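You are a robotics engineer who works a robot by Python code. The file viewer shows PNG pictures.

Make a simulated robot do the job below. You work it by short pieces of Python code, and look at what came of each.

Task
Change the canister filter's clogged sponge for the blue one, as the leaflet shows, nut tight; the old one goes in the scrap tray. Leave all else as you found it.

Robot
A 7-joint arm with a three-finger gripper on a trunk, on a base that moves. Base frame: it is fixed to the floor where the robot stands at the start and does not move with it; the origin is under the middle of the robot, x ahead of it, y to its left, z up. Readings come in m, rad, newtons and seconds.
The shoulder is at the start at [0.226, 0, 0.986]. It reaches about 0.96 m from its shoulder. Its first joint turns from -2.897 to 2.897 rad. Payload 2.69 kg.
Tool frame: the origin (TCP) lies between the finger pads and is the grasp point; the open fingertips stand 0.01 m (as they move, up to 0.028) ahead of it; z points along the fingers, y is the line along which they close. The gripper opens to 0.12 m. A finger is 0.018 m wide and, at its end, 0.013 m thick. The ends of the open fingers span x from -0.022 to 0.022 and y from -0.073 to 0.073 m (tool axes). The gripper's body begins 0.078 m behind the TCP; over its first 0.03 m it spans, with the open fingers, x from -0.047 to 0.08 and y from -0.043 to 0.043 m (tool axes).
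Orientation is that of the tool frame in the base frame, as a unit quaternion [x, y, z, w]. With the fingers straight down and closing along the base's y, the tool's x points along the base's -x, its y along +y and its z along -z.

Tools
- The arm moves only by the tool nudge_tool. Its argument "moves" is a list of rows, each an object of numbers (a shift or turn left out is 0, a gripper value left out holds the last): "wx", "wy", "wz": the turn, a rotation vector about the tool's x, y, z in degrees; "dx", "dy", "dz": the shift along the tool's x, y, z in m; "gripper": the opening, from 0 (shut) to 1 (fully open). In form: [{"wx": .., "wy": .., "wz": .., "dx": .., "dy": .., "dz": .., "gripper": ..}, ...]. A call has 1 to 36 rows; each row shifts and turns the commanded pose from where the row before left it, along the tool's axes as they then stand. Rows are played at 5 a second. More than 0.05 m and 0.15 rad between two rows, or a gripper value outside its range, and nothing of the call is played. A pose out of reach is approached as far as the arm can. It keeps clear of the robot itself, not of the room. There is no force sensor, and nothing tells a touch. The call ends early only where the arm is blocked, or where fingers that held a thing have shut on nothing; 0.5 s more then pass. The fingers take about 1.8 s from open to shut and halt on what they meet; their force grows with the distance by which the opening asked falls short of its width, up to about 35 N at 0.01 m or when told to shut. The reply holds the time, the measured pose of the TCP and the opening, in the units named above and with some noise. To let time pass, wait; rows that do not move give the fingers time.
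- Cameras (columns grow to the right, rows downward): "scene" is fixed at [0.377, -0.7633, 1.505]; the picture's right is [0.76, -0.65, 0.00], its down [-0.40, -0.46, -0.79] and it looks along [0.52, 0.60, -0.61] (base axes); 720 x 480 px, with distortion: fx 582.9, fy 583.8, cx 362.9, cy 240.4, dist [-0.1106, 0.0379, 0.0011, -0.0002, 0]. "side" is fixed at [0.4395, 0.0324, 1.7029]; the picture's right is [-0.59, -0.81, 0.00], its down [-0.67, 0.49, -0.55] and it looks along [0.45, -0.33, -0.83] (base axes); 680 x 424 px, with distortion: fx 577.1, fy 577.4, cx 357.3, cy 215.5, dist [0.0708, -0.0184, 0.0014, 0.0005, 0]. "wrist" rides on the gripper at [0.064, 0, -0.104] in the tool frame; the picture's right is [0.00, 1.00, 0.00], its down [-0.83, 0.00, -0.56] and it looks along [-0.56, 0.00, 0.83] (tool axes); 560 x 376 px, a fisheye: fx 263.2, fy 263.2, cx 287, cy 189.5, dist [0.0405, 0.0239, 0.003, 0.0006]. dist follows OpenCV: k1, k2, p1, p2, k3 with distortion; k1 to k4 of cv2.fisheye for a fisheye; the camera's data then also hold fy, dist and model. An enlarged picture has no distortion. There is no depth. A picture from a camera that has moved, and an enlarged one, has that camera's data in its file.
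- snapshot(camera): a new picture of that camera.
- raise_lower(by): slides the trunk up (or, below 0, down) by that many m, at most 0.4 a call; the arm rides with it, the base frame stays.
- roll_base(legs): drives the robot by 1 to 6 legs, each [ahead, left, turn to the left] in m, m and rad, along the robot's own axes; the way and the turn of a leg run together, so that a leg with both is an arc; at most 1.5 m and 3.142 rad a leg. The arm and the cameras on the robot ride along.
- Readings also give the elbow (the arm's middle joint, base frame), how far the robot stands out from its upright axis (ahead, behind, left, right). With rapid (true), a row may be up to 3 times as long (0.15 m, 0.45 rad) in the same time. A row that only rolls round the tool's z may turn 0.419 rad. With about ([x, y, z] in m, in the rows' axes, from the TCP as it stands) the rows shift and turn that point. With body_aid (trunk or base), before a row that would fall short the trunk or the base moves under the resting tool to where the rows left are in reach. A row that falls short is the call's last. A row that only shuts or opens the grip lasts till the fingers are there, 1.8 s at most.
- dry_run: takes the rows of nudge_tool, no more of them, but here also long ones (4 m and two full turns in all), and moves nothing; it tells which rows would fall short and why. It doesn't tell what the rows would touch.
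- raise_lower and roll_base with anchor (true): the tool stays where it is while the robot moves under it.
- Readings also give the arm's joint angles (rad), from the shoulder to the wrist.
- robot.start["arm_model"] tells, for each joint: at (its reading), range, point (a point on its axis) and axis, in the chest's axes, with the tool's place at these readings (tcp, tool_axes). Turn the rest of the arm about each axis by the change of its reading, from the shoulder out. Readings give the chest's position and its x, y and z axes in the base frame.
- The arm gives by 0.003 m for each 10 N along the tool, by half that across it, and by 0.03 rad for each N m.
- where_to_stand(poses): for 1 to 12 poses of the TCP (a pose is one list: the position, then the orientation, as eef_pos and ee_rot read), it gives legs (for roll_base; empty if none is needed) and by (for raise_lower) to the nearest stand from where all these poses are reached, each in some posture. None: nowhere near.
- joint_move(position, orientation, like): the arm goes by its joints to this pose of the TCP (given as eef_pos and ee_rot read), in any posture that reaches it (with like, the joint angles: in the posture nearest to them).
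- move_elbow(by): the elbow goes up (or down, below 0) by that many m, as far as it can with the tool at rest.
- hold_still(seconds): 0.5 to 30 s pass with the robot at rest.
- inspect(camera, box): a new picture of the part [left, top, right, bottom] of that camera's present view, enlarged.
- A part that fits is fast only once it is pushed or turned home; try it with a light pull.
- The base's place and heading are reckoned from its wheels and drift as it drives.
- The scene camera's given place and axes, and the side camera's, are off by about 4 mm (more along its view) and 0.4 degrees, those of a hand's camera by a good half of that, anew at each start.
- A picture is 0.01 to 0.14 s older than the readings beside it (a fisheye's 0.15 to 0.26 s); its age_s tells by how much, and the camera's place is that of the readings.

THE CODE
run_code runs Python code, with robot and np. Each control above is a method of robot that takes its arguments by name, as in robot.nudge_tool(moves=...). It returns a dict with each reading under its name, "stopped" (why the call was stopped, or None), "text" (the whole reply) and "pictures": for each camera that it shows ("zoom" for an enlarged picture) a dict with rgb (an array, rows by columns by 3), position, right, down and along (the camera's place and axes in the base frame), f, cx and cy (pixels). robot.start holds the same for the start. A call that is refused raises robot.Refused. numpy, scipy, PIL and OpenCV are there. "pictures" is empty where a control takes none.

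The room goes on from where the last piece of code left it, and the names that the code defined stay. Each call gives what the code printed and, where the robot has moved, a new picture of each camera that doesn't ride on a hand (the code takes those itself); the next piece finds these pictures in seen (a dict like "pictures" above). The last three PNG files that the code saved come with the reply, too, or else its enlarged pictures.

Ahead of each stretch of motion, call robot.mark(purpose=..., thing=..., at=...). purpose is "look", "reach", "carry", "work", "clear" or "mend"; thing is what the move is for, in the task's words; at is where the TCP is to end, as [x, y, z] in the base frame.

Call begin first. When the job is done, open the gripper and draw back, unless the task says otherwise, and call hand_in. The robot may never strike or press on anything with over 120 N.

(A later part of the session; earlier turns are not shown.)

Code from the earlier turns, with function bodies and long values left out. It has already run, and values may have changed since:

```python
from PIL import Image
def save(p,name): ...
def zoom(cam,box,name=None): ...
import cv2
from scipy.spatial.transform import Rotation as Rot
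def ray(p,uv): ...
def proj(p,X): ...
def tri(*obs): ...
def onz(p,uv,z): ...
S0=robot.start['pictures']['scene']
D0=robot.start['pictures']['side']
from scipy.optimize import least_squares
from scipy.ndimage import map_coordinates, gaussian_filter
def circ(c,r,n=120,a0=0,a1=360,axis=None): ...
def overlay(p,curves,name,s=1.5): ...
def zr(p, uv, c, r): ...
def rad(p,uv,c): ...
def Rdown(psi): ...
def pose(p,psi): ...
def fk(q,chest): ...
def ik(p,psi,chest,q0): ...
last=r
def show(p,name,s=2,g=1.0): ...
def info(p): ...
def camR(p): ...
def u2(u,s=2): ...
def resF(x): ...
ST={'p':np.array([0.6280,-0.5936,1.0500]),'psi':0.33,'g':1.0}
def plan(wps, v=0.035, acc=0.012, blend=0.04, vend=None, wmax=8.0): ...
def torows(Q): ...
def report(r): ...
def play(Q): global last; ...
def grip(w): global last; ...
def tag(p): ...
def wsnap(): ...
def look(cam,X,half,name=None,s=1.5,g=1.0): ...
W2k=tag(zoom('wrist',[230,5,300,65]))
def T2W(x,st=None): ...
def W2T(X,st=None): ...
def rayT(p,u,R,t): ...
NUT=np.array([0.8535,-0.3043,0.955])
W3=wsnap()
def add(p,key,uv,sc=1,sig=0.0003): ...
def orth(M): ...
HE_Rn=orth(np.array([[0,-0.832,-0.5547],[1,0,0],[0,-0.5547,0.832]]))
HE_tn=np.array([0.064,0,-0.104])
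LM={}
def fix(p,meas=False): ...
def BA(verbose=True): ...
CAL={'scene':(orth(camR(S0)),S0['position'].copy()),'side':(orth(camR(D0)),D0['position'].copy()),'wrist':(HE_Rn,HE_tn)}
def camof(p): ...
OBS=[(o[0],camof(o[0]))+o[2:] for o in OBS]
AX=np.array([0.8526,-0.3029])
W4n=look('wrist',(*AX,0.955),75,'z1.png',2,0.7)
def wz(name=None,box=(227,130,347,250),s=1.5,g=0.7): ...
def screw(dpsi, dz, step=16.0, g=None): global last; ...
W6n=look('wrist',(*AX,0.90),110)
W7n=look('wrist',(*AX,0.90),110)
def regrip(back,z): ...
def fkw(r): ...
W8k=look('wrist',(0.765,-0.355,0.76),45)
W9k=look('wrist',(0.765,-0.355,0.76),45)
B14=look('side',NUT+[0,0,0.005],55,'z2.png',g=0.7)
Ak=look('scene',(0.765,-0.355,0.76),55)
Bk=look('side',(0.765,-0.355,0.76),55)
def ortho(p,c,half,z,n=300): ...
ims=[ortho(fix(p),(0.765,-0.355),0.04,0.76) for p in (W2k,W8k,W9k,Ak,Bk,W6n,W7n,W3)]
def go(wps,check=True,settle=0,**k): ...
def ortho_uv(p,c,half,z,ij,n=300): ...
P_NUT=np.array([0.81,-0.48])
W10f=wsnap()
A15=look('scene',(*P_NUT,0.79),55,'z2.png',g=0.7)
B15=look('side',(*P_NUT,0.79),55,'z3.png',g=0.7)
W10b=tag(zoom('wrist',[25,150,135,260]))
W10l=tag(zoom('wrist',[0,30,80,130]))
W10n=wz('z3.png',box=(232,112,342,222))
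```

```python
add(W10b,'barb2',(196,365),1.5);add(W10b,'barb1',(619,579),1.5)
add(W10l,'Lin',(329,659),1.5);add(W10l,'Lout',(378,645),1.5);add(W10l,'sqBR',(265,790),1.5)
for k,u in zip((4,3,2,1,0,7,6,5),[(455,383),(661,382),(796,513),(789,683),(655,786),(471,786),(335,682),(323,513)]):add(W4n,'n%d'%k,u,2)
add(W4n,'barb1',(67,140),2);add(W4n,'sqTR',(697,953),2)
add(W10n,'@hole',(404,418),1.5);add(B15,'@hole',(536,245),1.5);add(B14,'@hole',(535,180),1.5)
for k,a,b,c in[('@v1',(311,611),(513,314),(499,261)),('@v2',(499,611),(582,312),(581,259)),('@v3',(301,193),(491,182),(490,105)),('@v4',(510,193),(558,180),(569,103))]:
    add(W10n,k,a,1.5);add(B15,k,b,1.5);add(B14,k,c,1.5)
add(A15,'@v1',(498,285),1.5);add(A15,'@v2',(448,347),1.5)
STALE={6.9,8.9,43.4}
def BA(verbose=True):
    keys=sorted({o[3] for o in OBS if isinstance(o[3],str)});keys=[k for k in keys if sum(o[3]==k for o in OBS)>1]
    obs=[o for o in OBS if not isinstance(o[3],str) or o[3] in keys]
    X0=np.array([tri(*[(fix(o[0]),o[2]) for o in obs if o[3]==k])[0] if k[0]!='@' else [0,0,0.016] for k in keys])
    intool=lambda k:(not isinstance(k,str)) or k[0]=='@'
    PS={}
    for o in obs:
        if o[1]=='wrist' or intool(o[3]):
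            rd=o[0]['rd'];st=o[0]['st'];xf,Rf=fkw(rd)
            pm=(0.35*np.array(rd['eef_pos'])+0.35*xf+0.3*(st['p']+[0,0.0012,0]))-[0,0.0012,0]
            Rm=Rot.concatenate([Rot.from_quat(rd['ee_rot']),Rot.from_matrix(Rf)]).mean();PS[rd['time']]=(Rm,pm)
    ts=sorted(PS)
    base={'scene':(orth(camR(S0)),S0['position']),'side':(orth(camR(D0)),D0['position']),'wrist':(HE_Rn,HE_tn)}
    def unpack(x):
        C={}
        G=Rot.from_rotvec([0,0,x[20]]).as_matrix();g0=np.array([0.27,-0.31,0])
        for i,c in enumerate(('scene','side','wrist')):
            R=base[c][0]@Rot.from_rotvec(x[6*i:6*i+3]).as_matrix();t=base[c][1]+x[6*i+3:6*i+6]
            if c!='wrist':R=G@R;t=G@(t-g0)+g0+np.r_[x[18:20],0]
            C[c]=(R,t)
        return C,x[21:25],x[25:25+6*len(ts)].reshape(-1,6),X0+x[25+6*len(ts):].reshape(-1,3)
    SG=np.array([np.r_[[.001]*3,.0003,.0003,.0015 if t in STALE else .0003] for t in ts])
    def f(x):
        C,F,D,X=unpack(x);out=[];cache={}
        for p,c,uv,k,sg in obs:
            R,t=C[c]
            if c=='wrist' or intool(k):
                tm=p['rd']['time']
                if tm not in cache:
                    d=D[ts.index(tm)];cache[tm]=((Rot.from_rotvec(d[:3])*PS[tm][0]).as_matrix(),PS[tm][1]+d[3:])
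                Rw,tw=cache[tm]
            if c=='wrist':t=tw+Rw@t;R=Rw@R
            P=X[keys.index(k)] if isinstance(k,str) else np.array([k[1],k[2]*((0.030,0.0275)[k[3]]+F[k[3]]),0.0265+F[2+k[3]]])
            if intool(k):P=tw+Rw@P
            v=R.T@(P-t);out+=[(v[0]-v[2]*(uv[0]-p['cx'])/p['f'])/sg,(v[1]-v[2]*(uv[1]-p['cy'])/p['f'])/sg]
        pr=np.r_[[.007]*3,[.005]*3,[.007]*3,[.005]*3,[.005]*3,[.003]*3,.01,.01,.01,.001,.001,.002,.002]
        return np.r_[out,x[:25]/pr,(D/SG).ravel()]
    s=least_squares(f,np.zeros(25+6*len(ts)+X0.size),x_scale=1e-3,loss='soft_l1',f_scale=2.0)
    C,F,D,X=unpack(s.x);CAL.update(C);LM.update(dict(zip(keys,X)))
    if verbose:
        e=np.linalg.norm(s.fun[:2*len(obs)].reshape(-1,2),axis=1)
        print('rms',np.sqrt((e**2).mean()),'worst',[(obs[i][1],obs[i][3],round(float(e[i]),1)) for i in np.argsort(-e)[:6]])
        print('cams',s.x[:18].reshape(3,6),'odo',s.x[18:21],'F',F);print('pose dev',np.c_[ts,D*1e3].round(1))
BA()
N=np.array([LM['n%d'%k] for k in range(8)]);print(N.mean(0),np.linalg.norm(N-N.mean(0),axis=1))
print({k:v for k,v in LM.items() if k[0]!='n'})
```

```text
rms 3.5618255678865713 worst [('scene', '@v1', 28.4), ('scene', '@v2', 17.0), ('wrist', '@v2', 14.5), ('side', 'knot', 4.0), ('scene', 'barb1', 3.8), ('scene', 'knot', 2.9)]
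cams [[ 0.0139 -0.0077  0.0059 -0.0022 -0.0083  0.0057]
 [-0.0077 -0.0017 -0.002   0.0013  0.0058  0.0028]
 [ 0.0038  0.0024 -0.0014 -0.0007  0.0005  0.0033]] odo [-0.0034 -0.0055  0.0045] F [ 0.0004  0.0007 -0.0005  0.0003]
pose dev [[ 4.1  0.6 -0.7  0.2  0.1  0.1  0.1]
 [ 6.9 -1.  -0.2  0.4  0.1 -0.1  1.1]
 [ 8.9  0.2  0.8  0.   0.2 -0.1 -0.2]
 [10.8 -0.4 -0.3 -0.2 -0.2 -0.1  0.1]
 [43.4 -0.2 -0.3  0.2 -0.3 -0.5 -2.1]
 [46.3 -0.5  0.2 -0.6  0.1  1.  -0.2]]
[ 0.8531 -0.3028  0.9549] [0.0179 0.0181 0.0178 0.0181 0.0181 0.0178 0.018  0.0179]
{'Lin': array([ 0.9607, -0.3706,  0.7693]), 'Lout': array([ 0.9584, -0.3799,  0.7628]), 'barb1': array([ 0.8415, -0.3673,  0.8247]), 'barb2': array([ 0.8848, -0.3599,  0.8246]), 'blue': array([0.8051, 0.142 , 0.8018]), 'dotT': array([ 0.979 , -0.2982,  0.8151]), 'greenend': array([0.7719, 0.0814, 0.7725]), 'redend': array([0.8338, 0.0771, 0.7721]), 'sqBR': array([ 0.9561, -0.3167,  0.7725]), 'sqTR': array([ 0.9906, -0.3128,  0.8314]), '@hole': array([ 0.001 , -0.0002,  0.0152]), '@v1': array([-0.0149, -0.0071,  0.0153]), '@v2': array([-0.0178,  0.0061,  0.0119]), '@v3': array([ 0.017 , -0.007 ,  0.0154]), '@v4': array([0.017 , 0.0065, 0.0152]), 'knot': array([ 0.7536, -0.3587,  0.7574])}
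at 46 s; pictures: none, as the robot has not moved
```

```python
OBS=[o for o in OBS if not(o[1]=='scene' and isinstance(o[3],str) and o[3][0]=='@')]
add(A15,'@v1',(448,347),1.5,0.0005)
BA()
N=np.array([LM['n%d'%k] for k in range(8)]);print(N.mean(0),np.linalg.norm(N-N.mean(0),axis=1))
print({k:v for k,v in LM.items() if k[0]!='n'})
R,t=CAL['wrist']
for u,x in[((405,113),0.0178),((405,362),-0.004),((405,384),-0.0042)]:
    o,d=rayT(W10n,u2(u,1.5),R,t);print(o+d*(x-o[0])/d[0])
```

```text
rms 0.8937319290683493 worst [('wrist', ('T', -0.0212, 1, 1), 2.5), ('side', ('T', -0.0084, -1, 0), 2.3), ('side', ('T', -0.0084, -1, 1), 2.2), ('wrist', ('T', -0.0212, 1, 0), 2.1), ('wrist', 'n2', 1.9), ('wrist', ('T', -0.0084, -1, 1), 1.9)]
cams [[ 0.0076 -0.0036  0.002   0.0008 -0.0024  0.0027]
 [-0.0069  0.      0.0017 -0.0011  0.0025  0.0034]
 [ 0.0017  0.0012 -0.0036 -0.0002  0.0009  0.0029]] odo [-0.0011  0.0003  0.004 ] F [ 0.0007  0.0009 -0.0005  0.0003]
pose dev [[ 4.1  0.5 -0.7  0.2  0.1  0.1  0.1]
 [ 6.9 -0.7 -0.4  0.1  0.   0.1  0.8]
 [ 8.9  0.3  0.8 -0.1  0.2 -0.1 -0.6]
 [10.8 -0.3 -0.1 -0.4 -0.2 -0.  -0.1]
 [43.4 -0.3 -0.4  0.1 -0.  -0.4 -0.4]
 [46.3 -0.   0.1  0.1 -0.   0.3 -0.1]]
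[ 0.8527 -0.3026  0.9553] [0.0179 0.0181 0.0177 0.018  0.018  0.0178 0.0179 0.0178]
{'Lin': array([ 0.9608, -0.3707,  0.7698]), 'Lout': array([ 0.9585, -0.38  ,  0.7633]), 'barb1': array([ 0.8414, -0.3673,  0.8254]), 'barb2': array([ 0.8848, -0.3597,  0.8252]), 'blue': array([0.8102, 0.1438, 0.7937]), 'dotT': array([ 0.9787, -0.2982,  0.8158]), 'greenend': array([0.7766, 0.0827, 0.7655]), 'redend': array([0.8382, 0.078 , 0.7653]), 'sqBR': array([ 0.956 , -0.3168,  0.7734]), 'sqTR': array([ 0.99  , -0.3127,  0.8324]), '@hole': array([ 0.0004, -0.0001,  0.0163]), '@v1': array([-0.016 , -0.007 ,  0.0167]), '@v2': array([-0.016 ,  0.0069,  0.0168]), '@v3': array([ 0.0166, -0.0068,  0.0167]), '@v4': array([0.0166, 0.0067, 0.0166]), 'knot': array([ 0.7539, -0.3585,  0.7593])}
[ 0.0178 -0.0001  0.028 ]
[-0.004  -0.0002  0.0335]
[-0.0042 -0.0001  0.0302]
at 46 s; pictures: none, as the robot has not moved
```

```python
ZT=0.7595
def ferr(): 
    e=(0.5*(fkw(last)[0]+np.array(last['eef_pos']))-ST['p'])*1e3;print('mean err mm',e.round(1));return e
robot.mark(purpose='carry',thing='nut',at=[*P_NUT,0.7928])
go([((*P_NUT,0.7925),None,None)],v=0.01,acc=0.004,vend=0.001);ferr()
wz('z1.png',box=(232,112,342,222));look('scene',(*P_NUT,0.775),55,'z2.png',g=0.7);look('side',(*P_NUT,0.775),55,'z3.png',g=0.7);
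```

```text
t 47.5 stop None | cmd [ 0.81   -0.48    0.7925] 146.4 | err mm [-0.7  0.4  3.9] deg [ 0.19 -0.18 -0.12] | w 0.0332 | q [-0.63, 1.761, 1.658, 2.3, 1.487, 1.384, -1.058] elbow [0.7997, -0.1235, 1.0972] chest z 1.031
mean err mm [-0.5  0.8  3.4]
at 48 s; pictures: scene, side, z1.png, z2.png, z3.png
```

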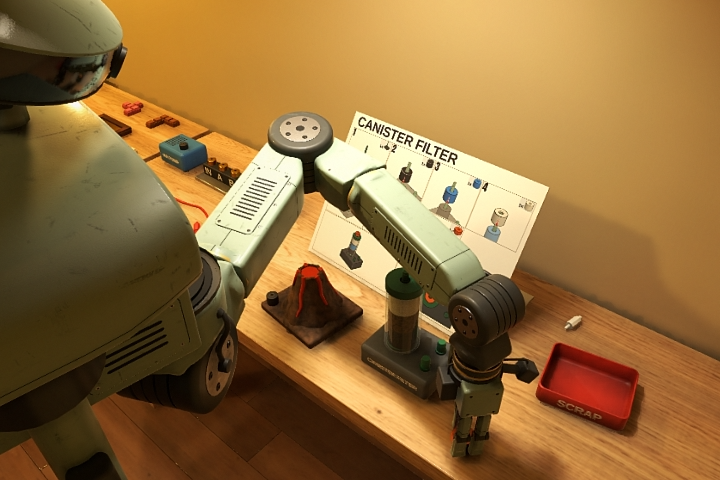

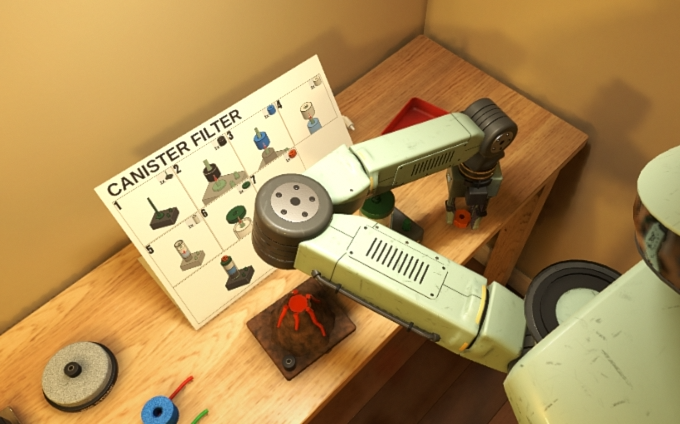

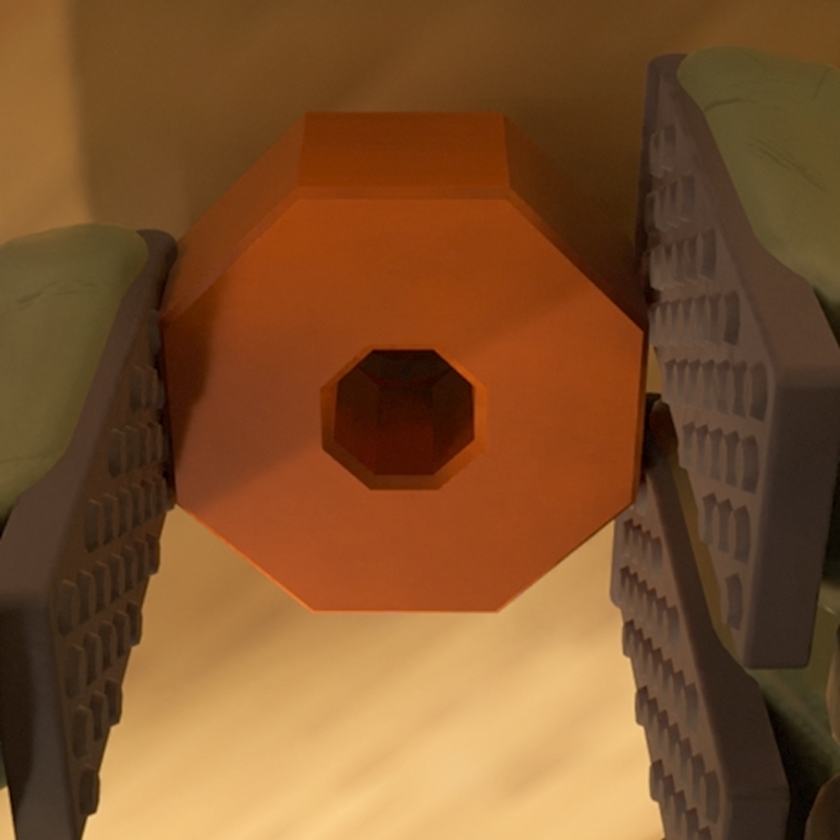

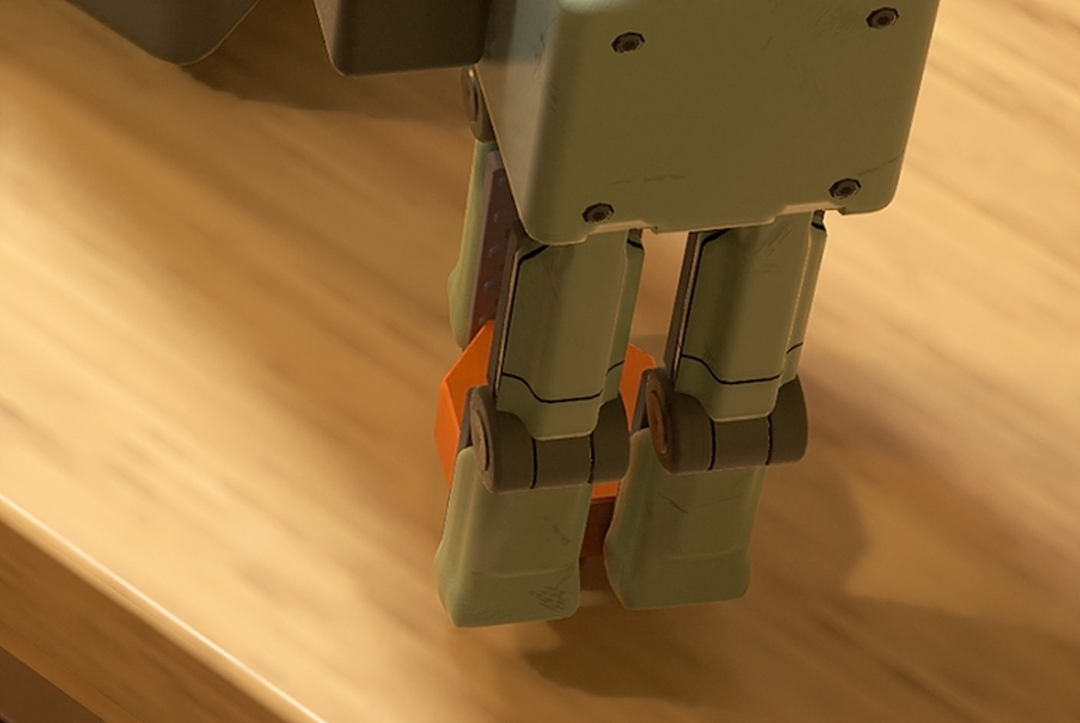

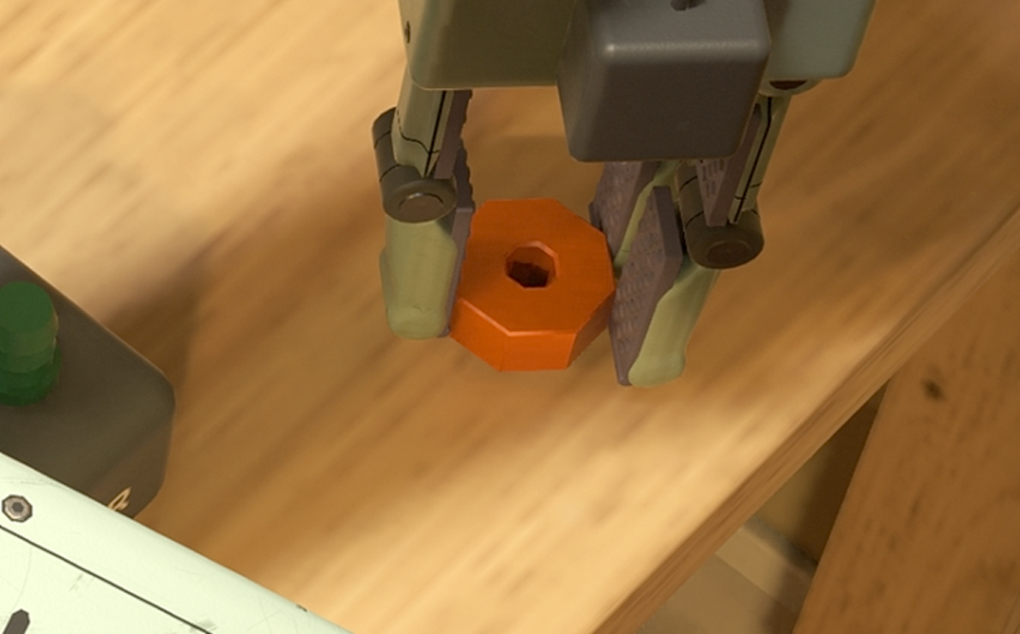

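```python
ZT=0.7612;PSI=146.4
robot.mark(purpose='clear',thing='nut',at=[*P_NUT,0.86])
grip(0.05);ferr()
Wnut=wz('z1.png',box=(232,112,342,222))
robot.mark(purpose='reach',thing='lid of the canister filter',at=[*AX,0.9505])
go([((*P_NUT,0.88),None,0.055),((0.822,-0.43,1.015),None,0.07),((*AX,1.015),None,0.08),((*AX,0.972),None,0.08)],blend=[0.06,0.06,0.035],settle=1);ferr()
Wl=wz('z2.png',box=(192,60,382,250),s=2)
look('side',(*AX,0.94),55,'z3.png',g=0.7);
```

```text
t 48.3 stop None | cmd [ 0.81   -0.48    0.7925] 146.4 | err mm [-0.7  0.7 -0.4] deg [ 0.22 -0.07 -0.12] | w 0.0496 | q [-0.63, 1.758, 1.665, 2.3, 1.494, 1.381, -1.059] elbow [0.8027, -0.123, 1.0936] chest z 1.0307
mean err mm [-0.4  1.2 -0.3]
t 51.5 stop None | cmd [ 0.8526 -0.3029  0.972 ] 146.4 | err mm [ 0.1 -0.3  1.6] deg [ 0.25  0.04 -0.12] | w 0.0792 | q [-1.15, 1.817, 1.175, 2.169, 1.14, 1.745, -0.513] elbow [0.6632, -0.0024, 1.1326] chest z 1.0294
mean err mm [0.1 0.5 0.5]
at 52 s; pictures: scene, side, z1.png, z2.png, z3.png
```

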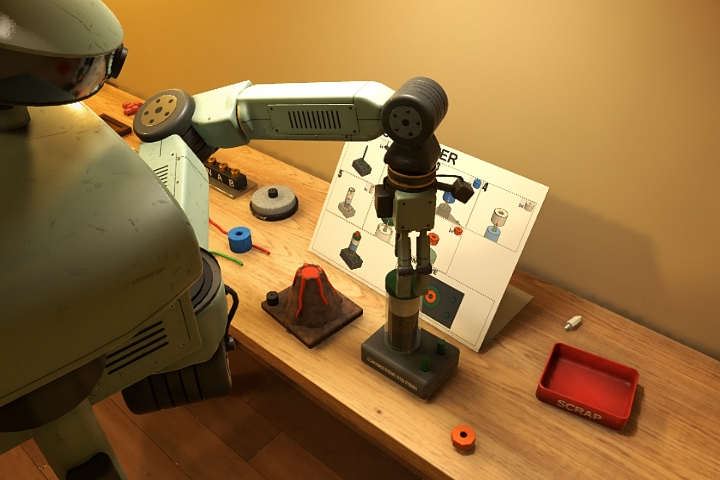

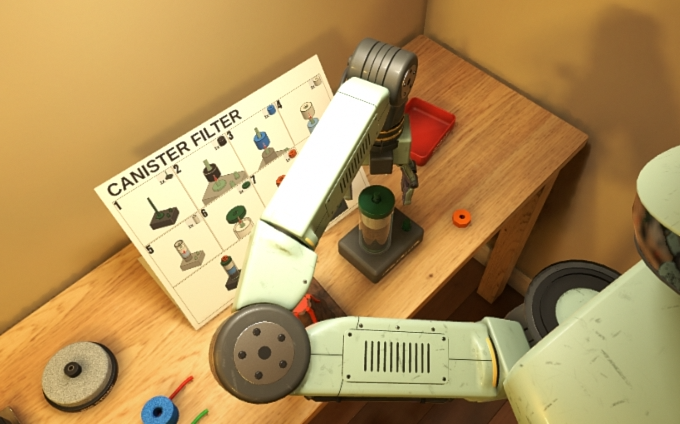

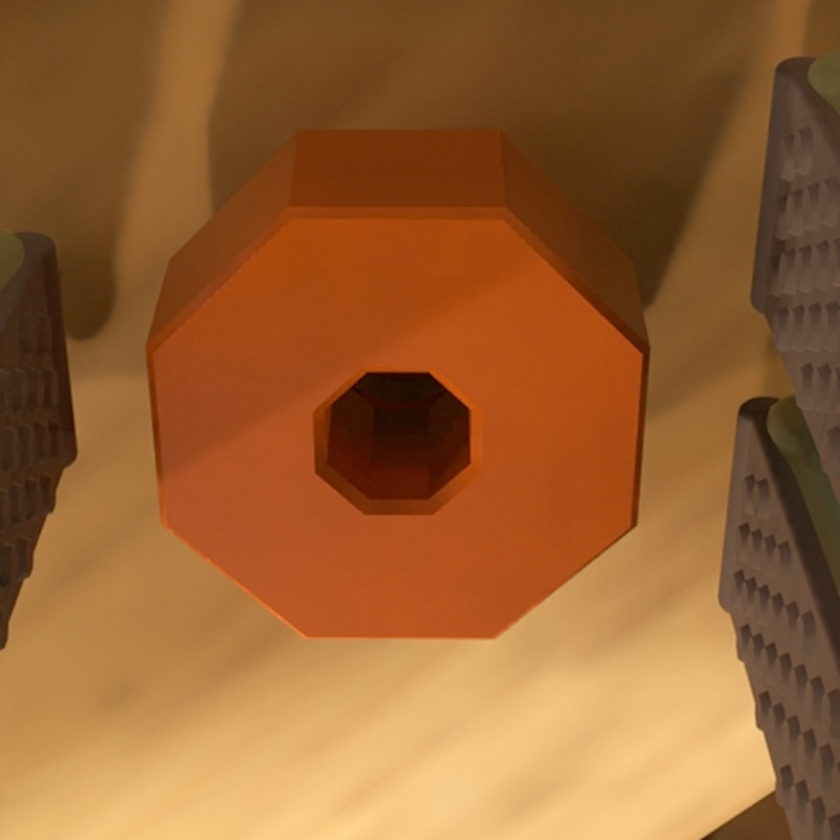

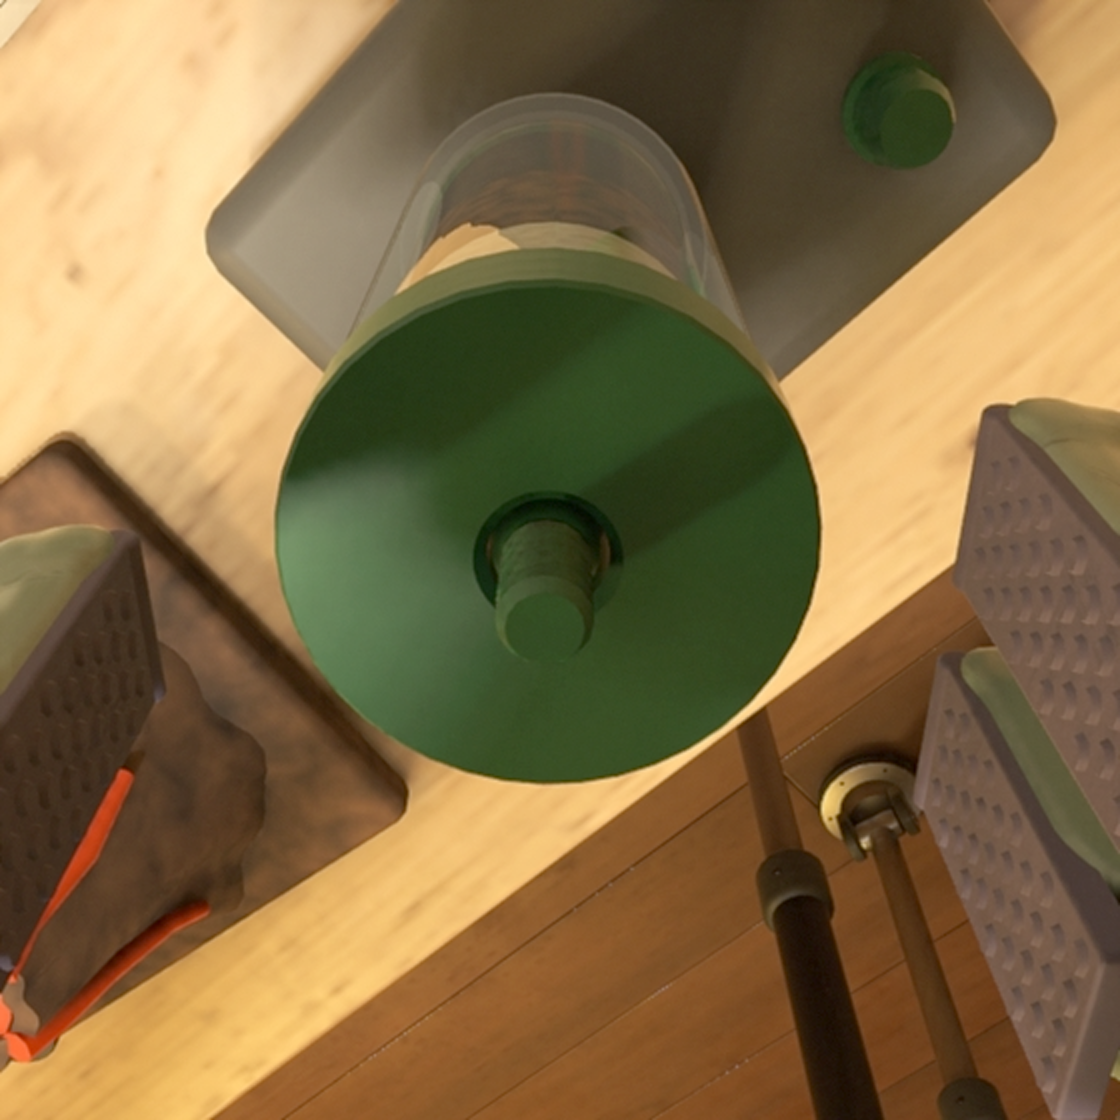

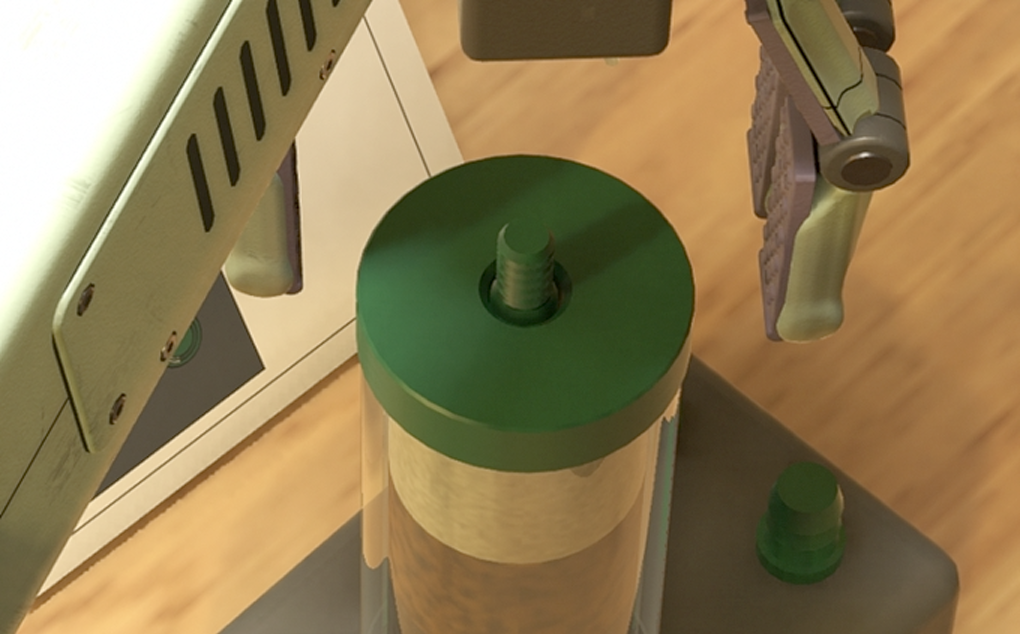

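```python
def toolcam(p):
    q=dict(p);R,t=CAL['wrist'];q.update(position=t,right=R[:,0],down=R[:,1],along=R[:,2]);return q
def fitcirc(q,c,r,a0=0,a1=360,free='xyz',search=8,iters=4,n=90):
    im=gaussian_filter(np.asarray(q['rgb'],float)**0.7,(0.8,0.8,0));x=np.r_[c,r].astype(float);idx=['xyzr'.index(k) for k in free]
    for it in range(iters):
        U=proj(q,circ(x[:3],x[3],n,a0,a1));Nn=proj(q,circ(x[:3],x[3]*1.01,n,a0,a1))-U;Nn/=np.linalg.norm(Nn,axis=1)[:,None]
        sr=max(2.5,search/(1.6**it));ss=np.arange(-sr,sr+.01,0.25);P=U[:,None]+ss[None,:,None]*Nn[:,None]
        ok=(P[...,0].min(1)>0)&(P[...,1].min(1)>0)&(P[...,0].max(1)<im.shape[1]-1)&(P[...,1].max(1)<im.shape[0]-1)
        V=np.stack([map_coordinates(im[...,k],[P[...,1],P[...,0]],order=3,mode='nearest') for k in range(3)],-1)
        G=np.linalg.norm(np.gradient(V,axis=1),axis=2);E=P[np.arange(n),G.argmax(1)][ok]
        rs=[ray(q,e) for e in E];o=rs[0][0];Dd=np.array([d for _,d in rs])
        def f(y):
            z=x.copy();z[idx]=y;X=o+Dd*((z[2]-o[2])/Dd[:,2])[:,None];return (np.linalg.norm(X[:,:2]-z[:2],axis=1)-z[3])*1e3
        s=least_squares(f,x[idx],loss='cauchy',f_scale=0.15,x_scale=1e-3);x[idx]=s.x
    return x,float(np.median(np.abs(s.fun)))
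q=toolcam(Wl)
print('lid',fitcirc(q,(0,-0.001,0.036),0.0302,70,290))
print('lid r',fitcirc(q,(0,-0.001,0.0357),0.0302,70,290,free='xyr'))
print('rod',onz(q,u2((545,626)),0.0205))
robot.mark(purpose='reach',thing='lid of the canister filter',at=[*AX,0.951])
go([((AX[0]+0.0003,AX[1]+0.0005,0.951),None,0.072)],v=0.012);grip(0.05);ferr()
Wl2=wz('z1.png',box=(192,70,382,260),s=1.5);print('lid',fitcirc(toolcam(Wl2),(0,0,0.0145),0.0302,125,235,free='xy'))
look('side',(*AX,0.94),55,'z2.png',g=0.7);look('scene',(*AX,0.94),55,'z3.png',g=0.7);
```

```text
lid (array([-0.0013, -0.0004,  0.0402,  0.0302]), 0.008929707156341699)
lid r (array([ 0.0008, -0.0004,  0.0357,  0.0292]), 0.008515286215397475)
rod [ 0.0005 -0.0005  0.0205]
t 52.7 stop None | cmd [ 0.8529 -0.3024  0.951 ] 146.4 | err mm [-0.7  0.1  1.1] deg [ 0.25  0.04 -0.12] | w 0.0713 | q [-1.154, 1.794, 1.216, 2.197, 1.182, 1.717, -0.518] elbow [0.6666, -0.0002, 1.1195] chest z 1.0294
t 53.9 stop None | cmd [ 0.8529 -0.3024  0.951 ] 146.4 | err mm [-0.7  0.   1.2] deg [ 0.25  0.04 -0.12] | w 0.0587 | q [-1.154, 1.794, 1.216, 2.197, 1.18, 1.717, -0.518] elbow [0.6666, -0.0002, 1.1195] chest z 1.0294
mean err mm [-0.3  0.4  0.7]
lid (array([ 0.0012, -0.0001,  0.0145,  0.0302]), 0.06989894912866508)
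at 54 s; pictures: scene, side, z1.png, z2.png, z3.png
```

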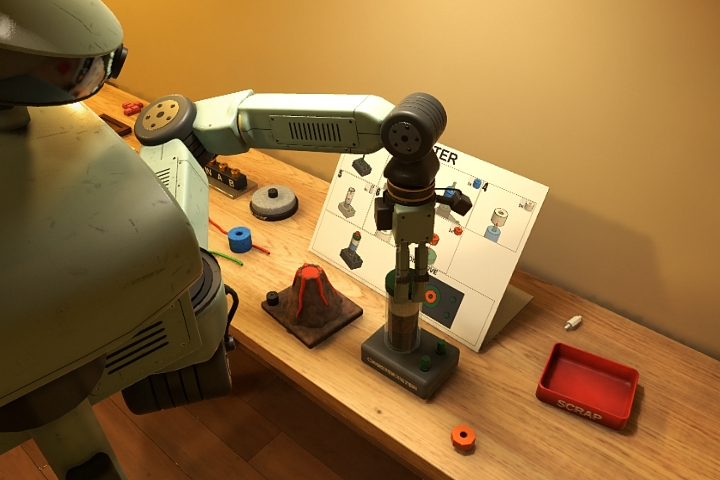

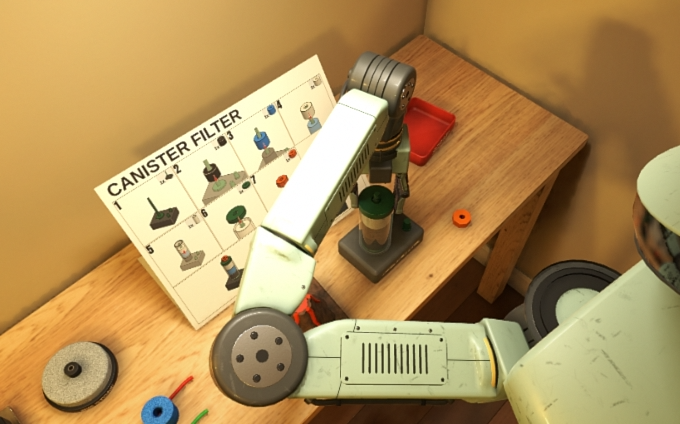

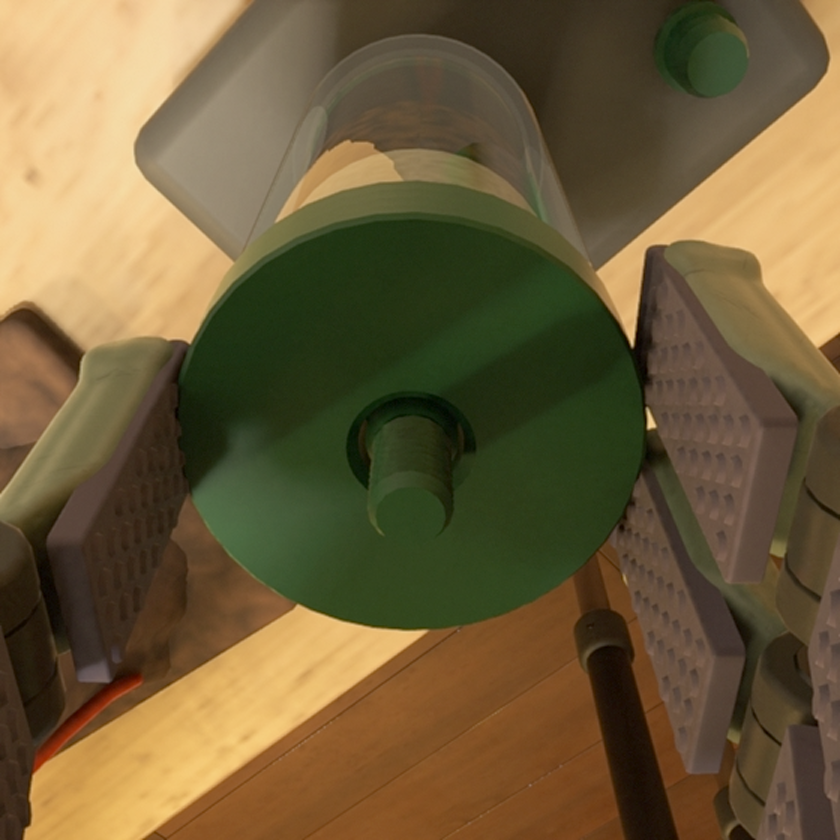

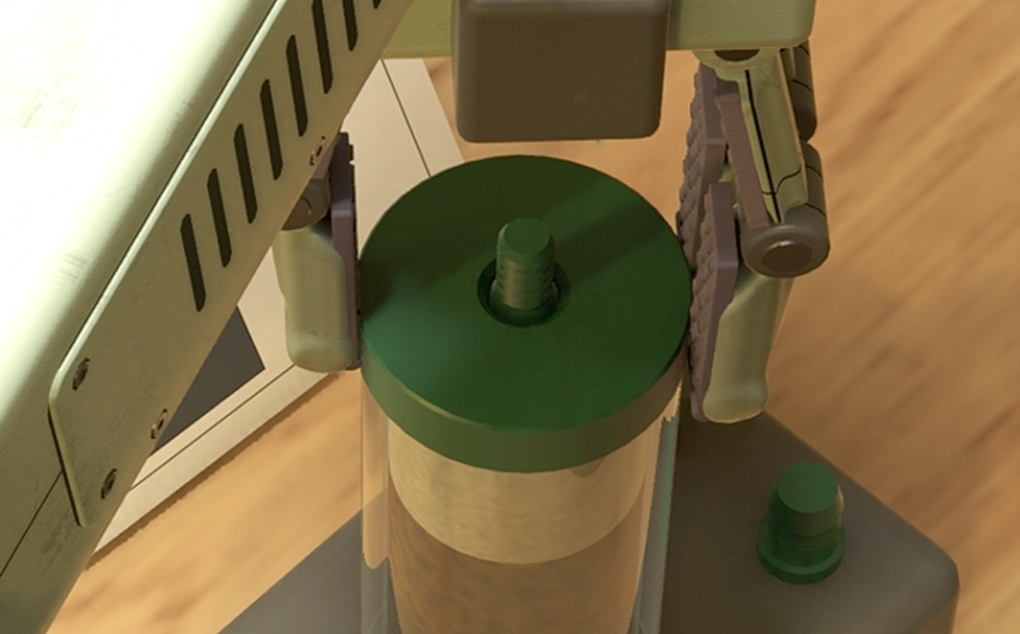

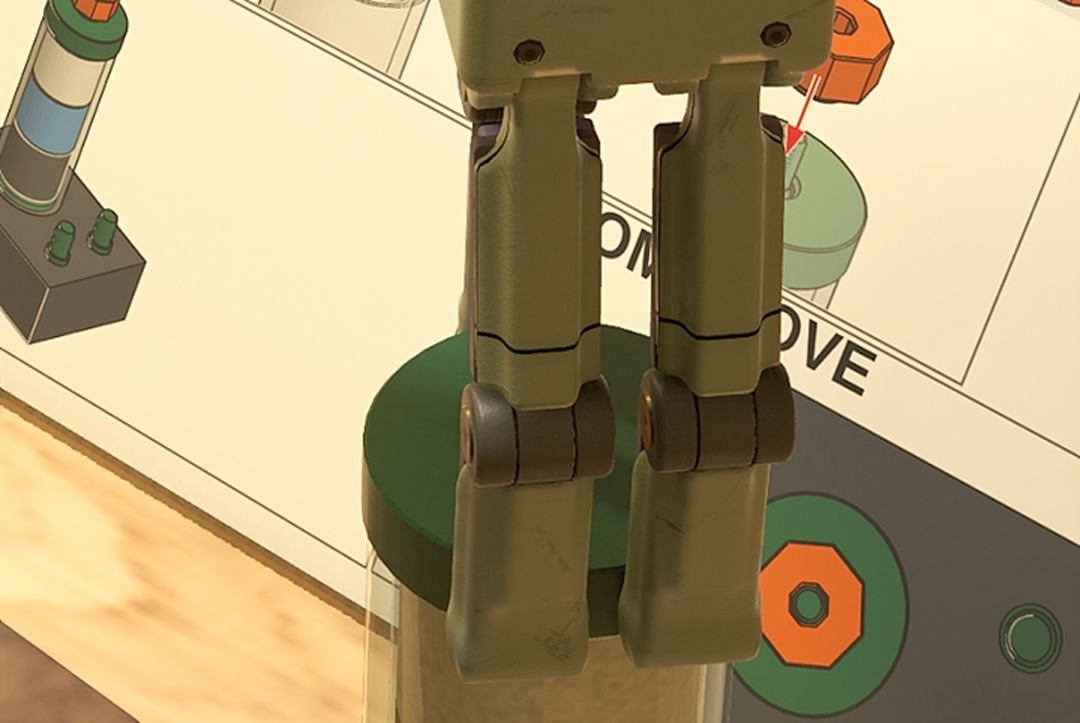

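```python
G_LID=dict(ST);AX=ST['p'][:2].copy();P_LID=np.array([0.888,-0.475])
robot.mark(purpose='carry',thing='lid',at=[*P_LID,0.79])
go([((*AX,0.998),None,None)],v=0.012,acc=0.004,settle=1);ferr()
Wl3=wz('z1.png',box=(192,70,382,260),s=1.5)
Bl3=look('side',(*AX,0.95),55,'z2.png',g=0.7);Al3=look('scene',(*AX,0.95),55,'z3.png',g=0.7);
```

```text
t 55.4 stop None | cmd [ 0.8529 -0.3024  0.998 ] 146.4 | err mm [-1.3  0.9  0.4] deg [ 0.25  0.04 -0.12] | w 0.0587 | q [-1.147, 1.852, 1.127, 2.129, 1.091, 1.777, -0.503] elbow [0.6627, -0.0089, 1.1462] chest z 1.0294
mean err mm [-0.8  1.  -0. ]
at 55 s; pictures: scene, side, z1.png, z2.png, z3.png
```

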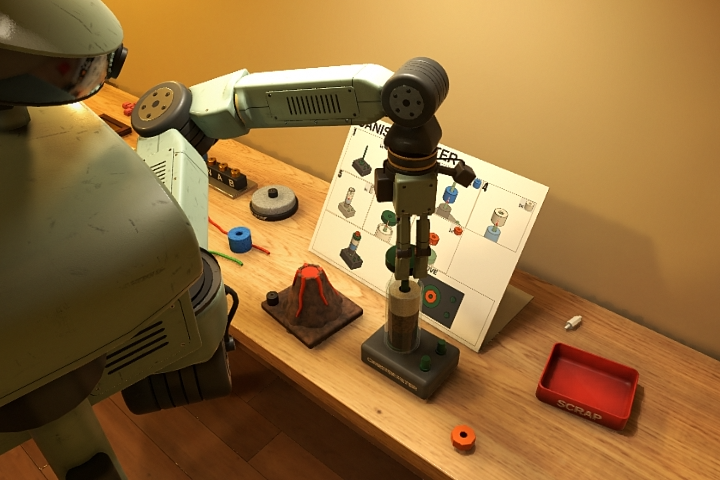

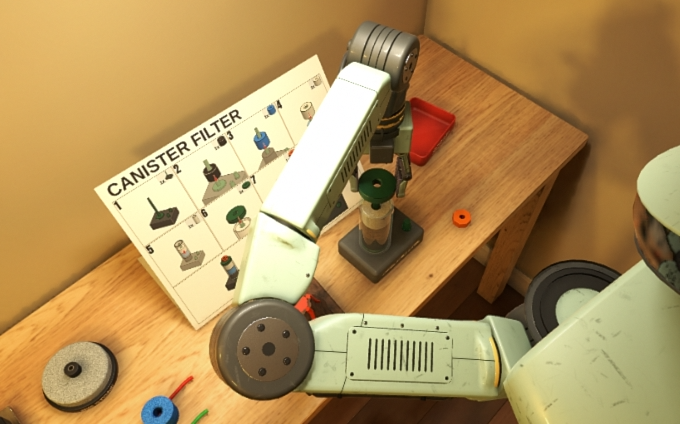

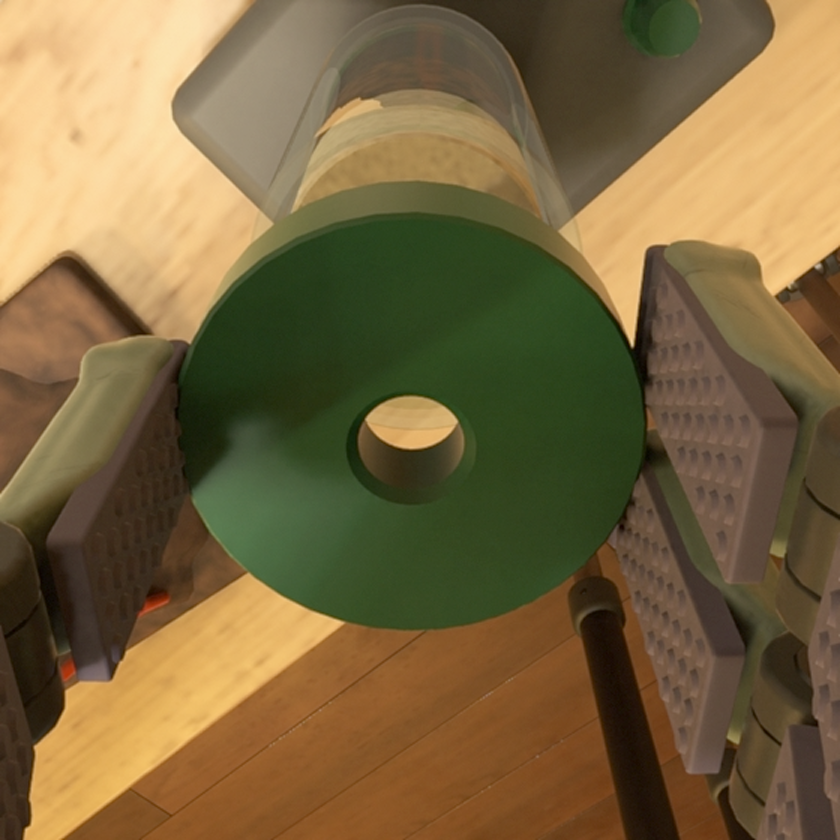

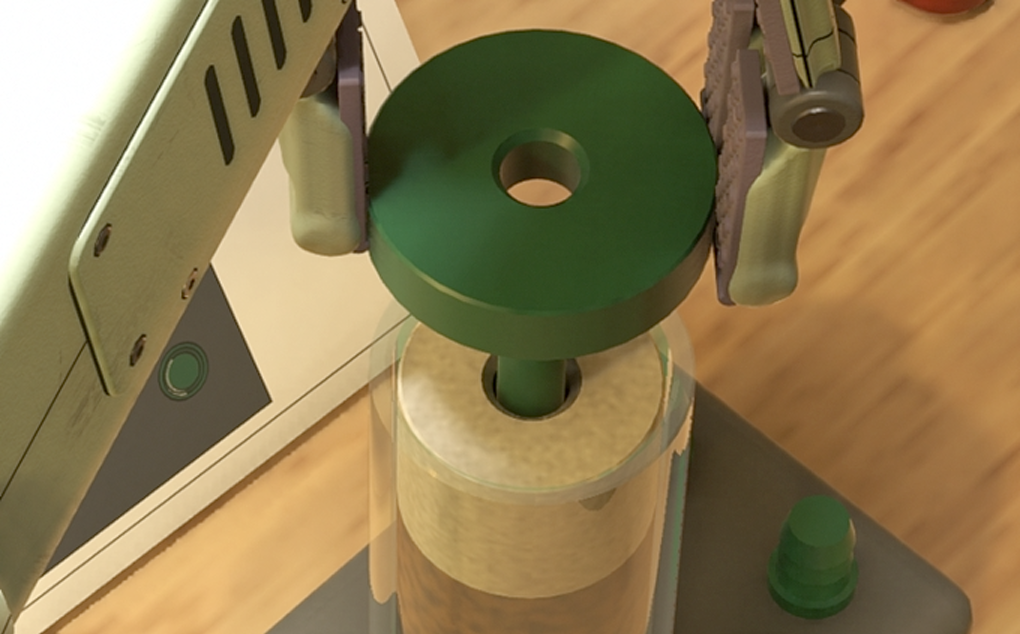

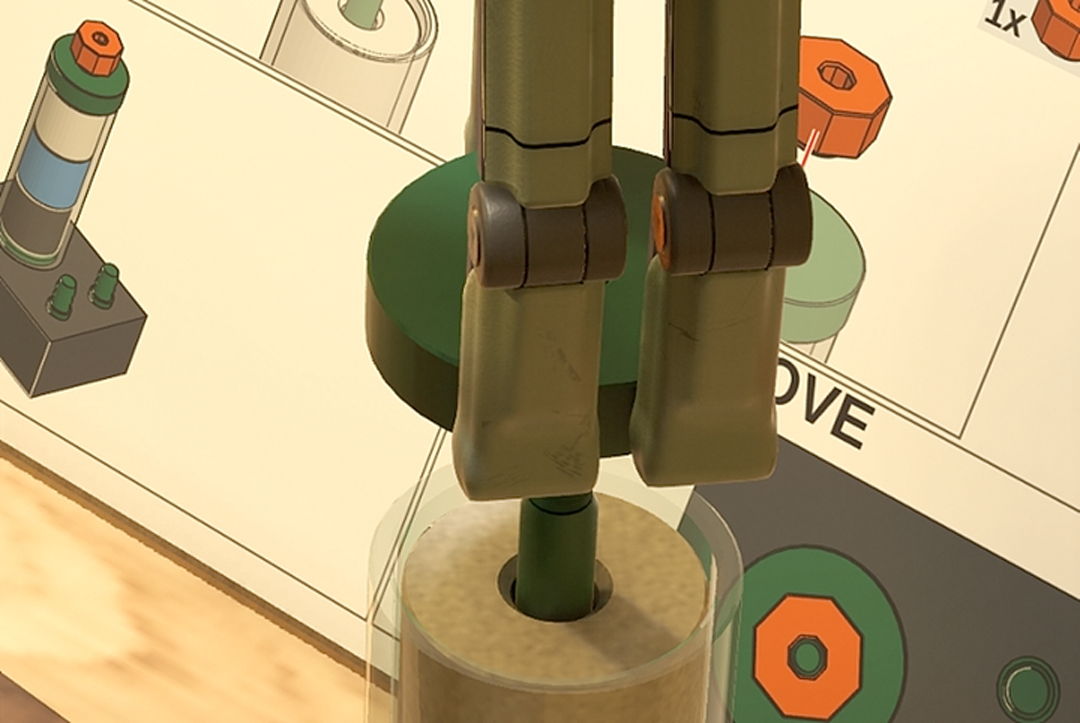

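```python
robot.mark(purpose='carry',thing='lid',at=[*P_LID,0.79])
go([((0.882,-0.45,0.995),None,None),((*P_LID,0.88),None,None),((*P_LID,0.805),None,None),((*P_LID,0.7895),None,None,0.006)],blend=[0.07,0.04,0.004],vend=0.001);ferr()
Wl4=wz('z1.png',box=(192,70,382,260),s=1.5)
look('scene',(*P_LID,0.775),55,'z3.png',g=0.7);
```

```text
t 58.9 stop None | cmd [ 0.888  -0.475   0.7895] 146.4 | err mm [0.2 1.  0.4] deg [ 0.25  0.04 -0.12] | w 0.0587 | q [-0.616, 1.744, 1.689, 2.075, 1.475, 1.386, -0.846] elbow [0.8048, -0.1282, 1.0877] chest z 1.0296
mean err mm [ 0.1  1.2 -0.1]
at 59 s; pictures: scene, side, z1.png, z3.png
```

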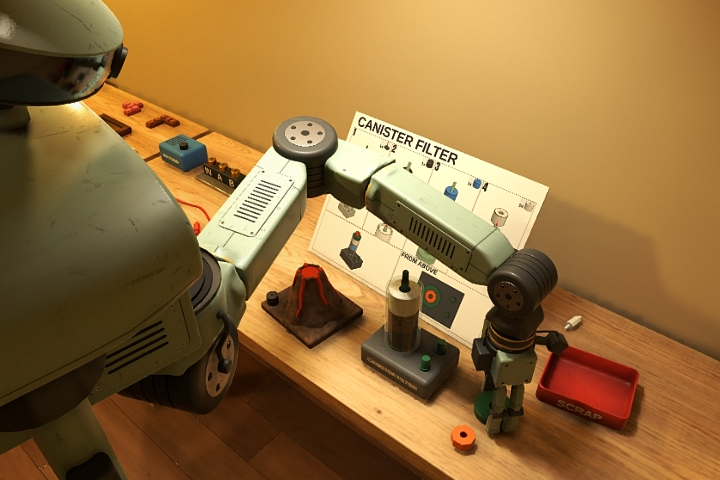

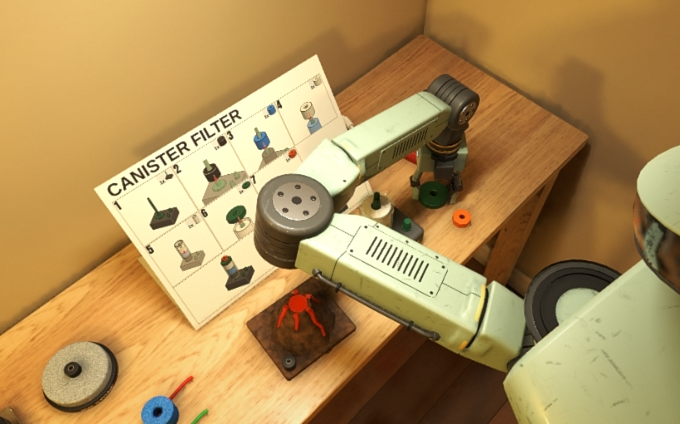

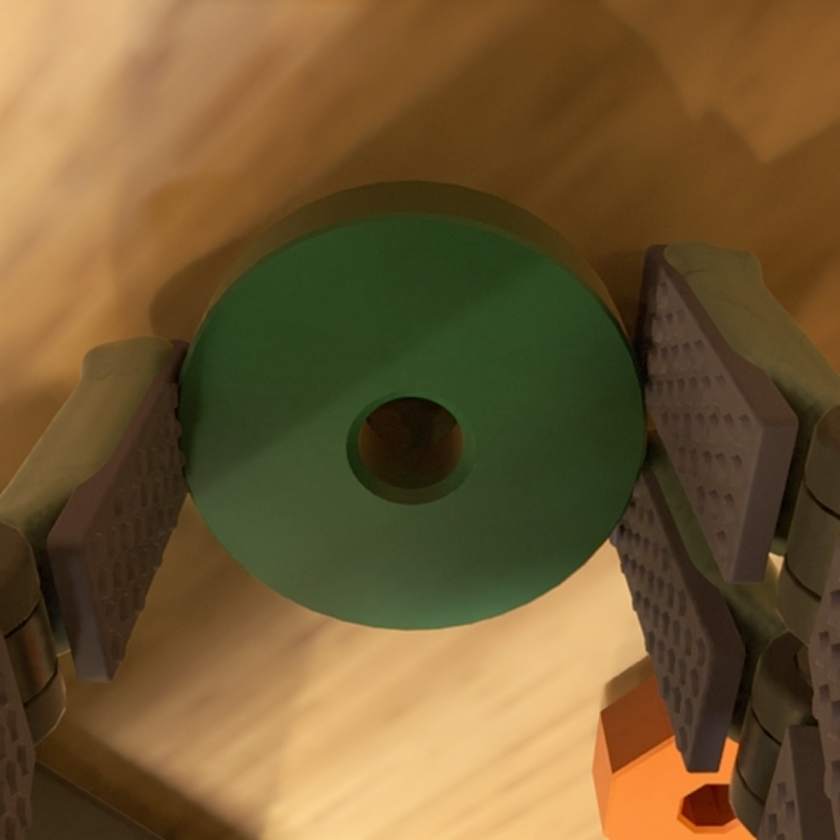

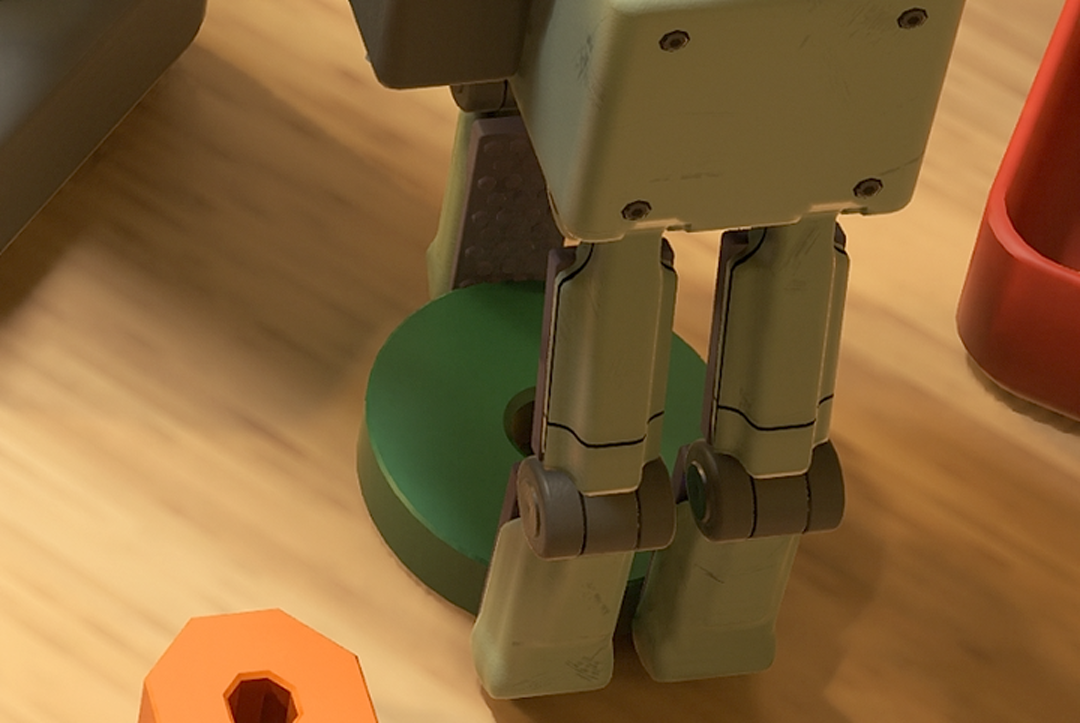

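```python
robot.mark(purpose='clear',thing='lid',at=[*P_LID,0.86])
grip(0.073)
Wl5=wz(box=(192,70,382,260));print('lid',fitcirc(toolcam(Wl5),(0,0,0.015),0.0292,100,260,free='xyz'))
robot.mark(purpose='reach',thing='clear tube of the canister filter',at=[*AX,0.912])
go([((*P_LID,0.88),None,0.073),((0.882,-0.44,1.008),None,0.08),((*AX,1.008),None,0.08),((*AX,0.912),None,0.076,0.025)],blend=[0.06,0.06,0.04]);ferr()
Wt0=wz('z2.png',box=(182,100,392,310),s=1.5)
grip(0.05);ferr()
Wt1=wz('z1.png',box=(182,100,392,310),s=1.5)
At1=look('scene',(*AX,0.87),90,'z3.png',g=0.7);Bt1=look('side',(*AX,0.87),70)
```

```text
t 59.4 stop None | cmd [ 0.888  -0.475   0.7895] 146.4 | err mm [0.2 0.8 0.3] deg [ 0.25  0.04 -0.12] | w 0.0724 | q [-0.614, 1.744, 1.689, 2.075, 1.475, 1.386, -0.846] elbow [0.8048, -0.1282, 1.0877] chest z 1.0296
lid (array([0.0009, 0.    , 0.0146, 0.0292]), 0.006478692663031832)
t 63.0 stop None | cmd [ 0.8529 -0.3024  0.912 ] 146.4 | err mm [-0.9  0.7 -0.8] deg [-0.   -0.   -0.23] | w 0.0765 | q [-1.162, 1.756, 1.309, 2.243, 1.26, 1.658, -0.525] elbow [0.6676, 0.0041, 1.1033] chest z 1.0315
mean err mm [-0.6  1.  -0.2]
t 64.3 stop None | cmd [ 0.8529 -0.3024  0.912 ] 146.4 | err mm [-0.9  0.7 -0.7] deg [-0.   -0.   -0.23] | w 0.0574 | q [-1.162, 1.756, 1.309, 2.243, 1.262, 1.658, -0.525] elbow [0.6676, 0.0041, 1.1033] chest z 1.0315
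mean err mm [-0.4  1.1 -0.1]
at 64 s; pictures: scene, side, z2.png, z1.png, z3.png
```

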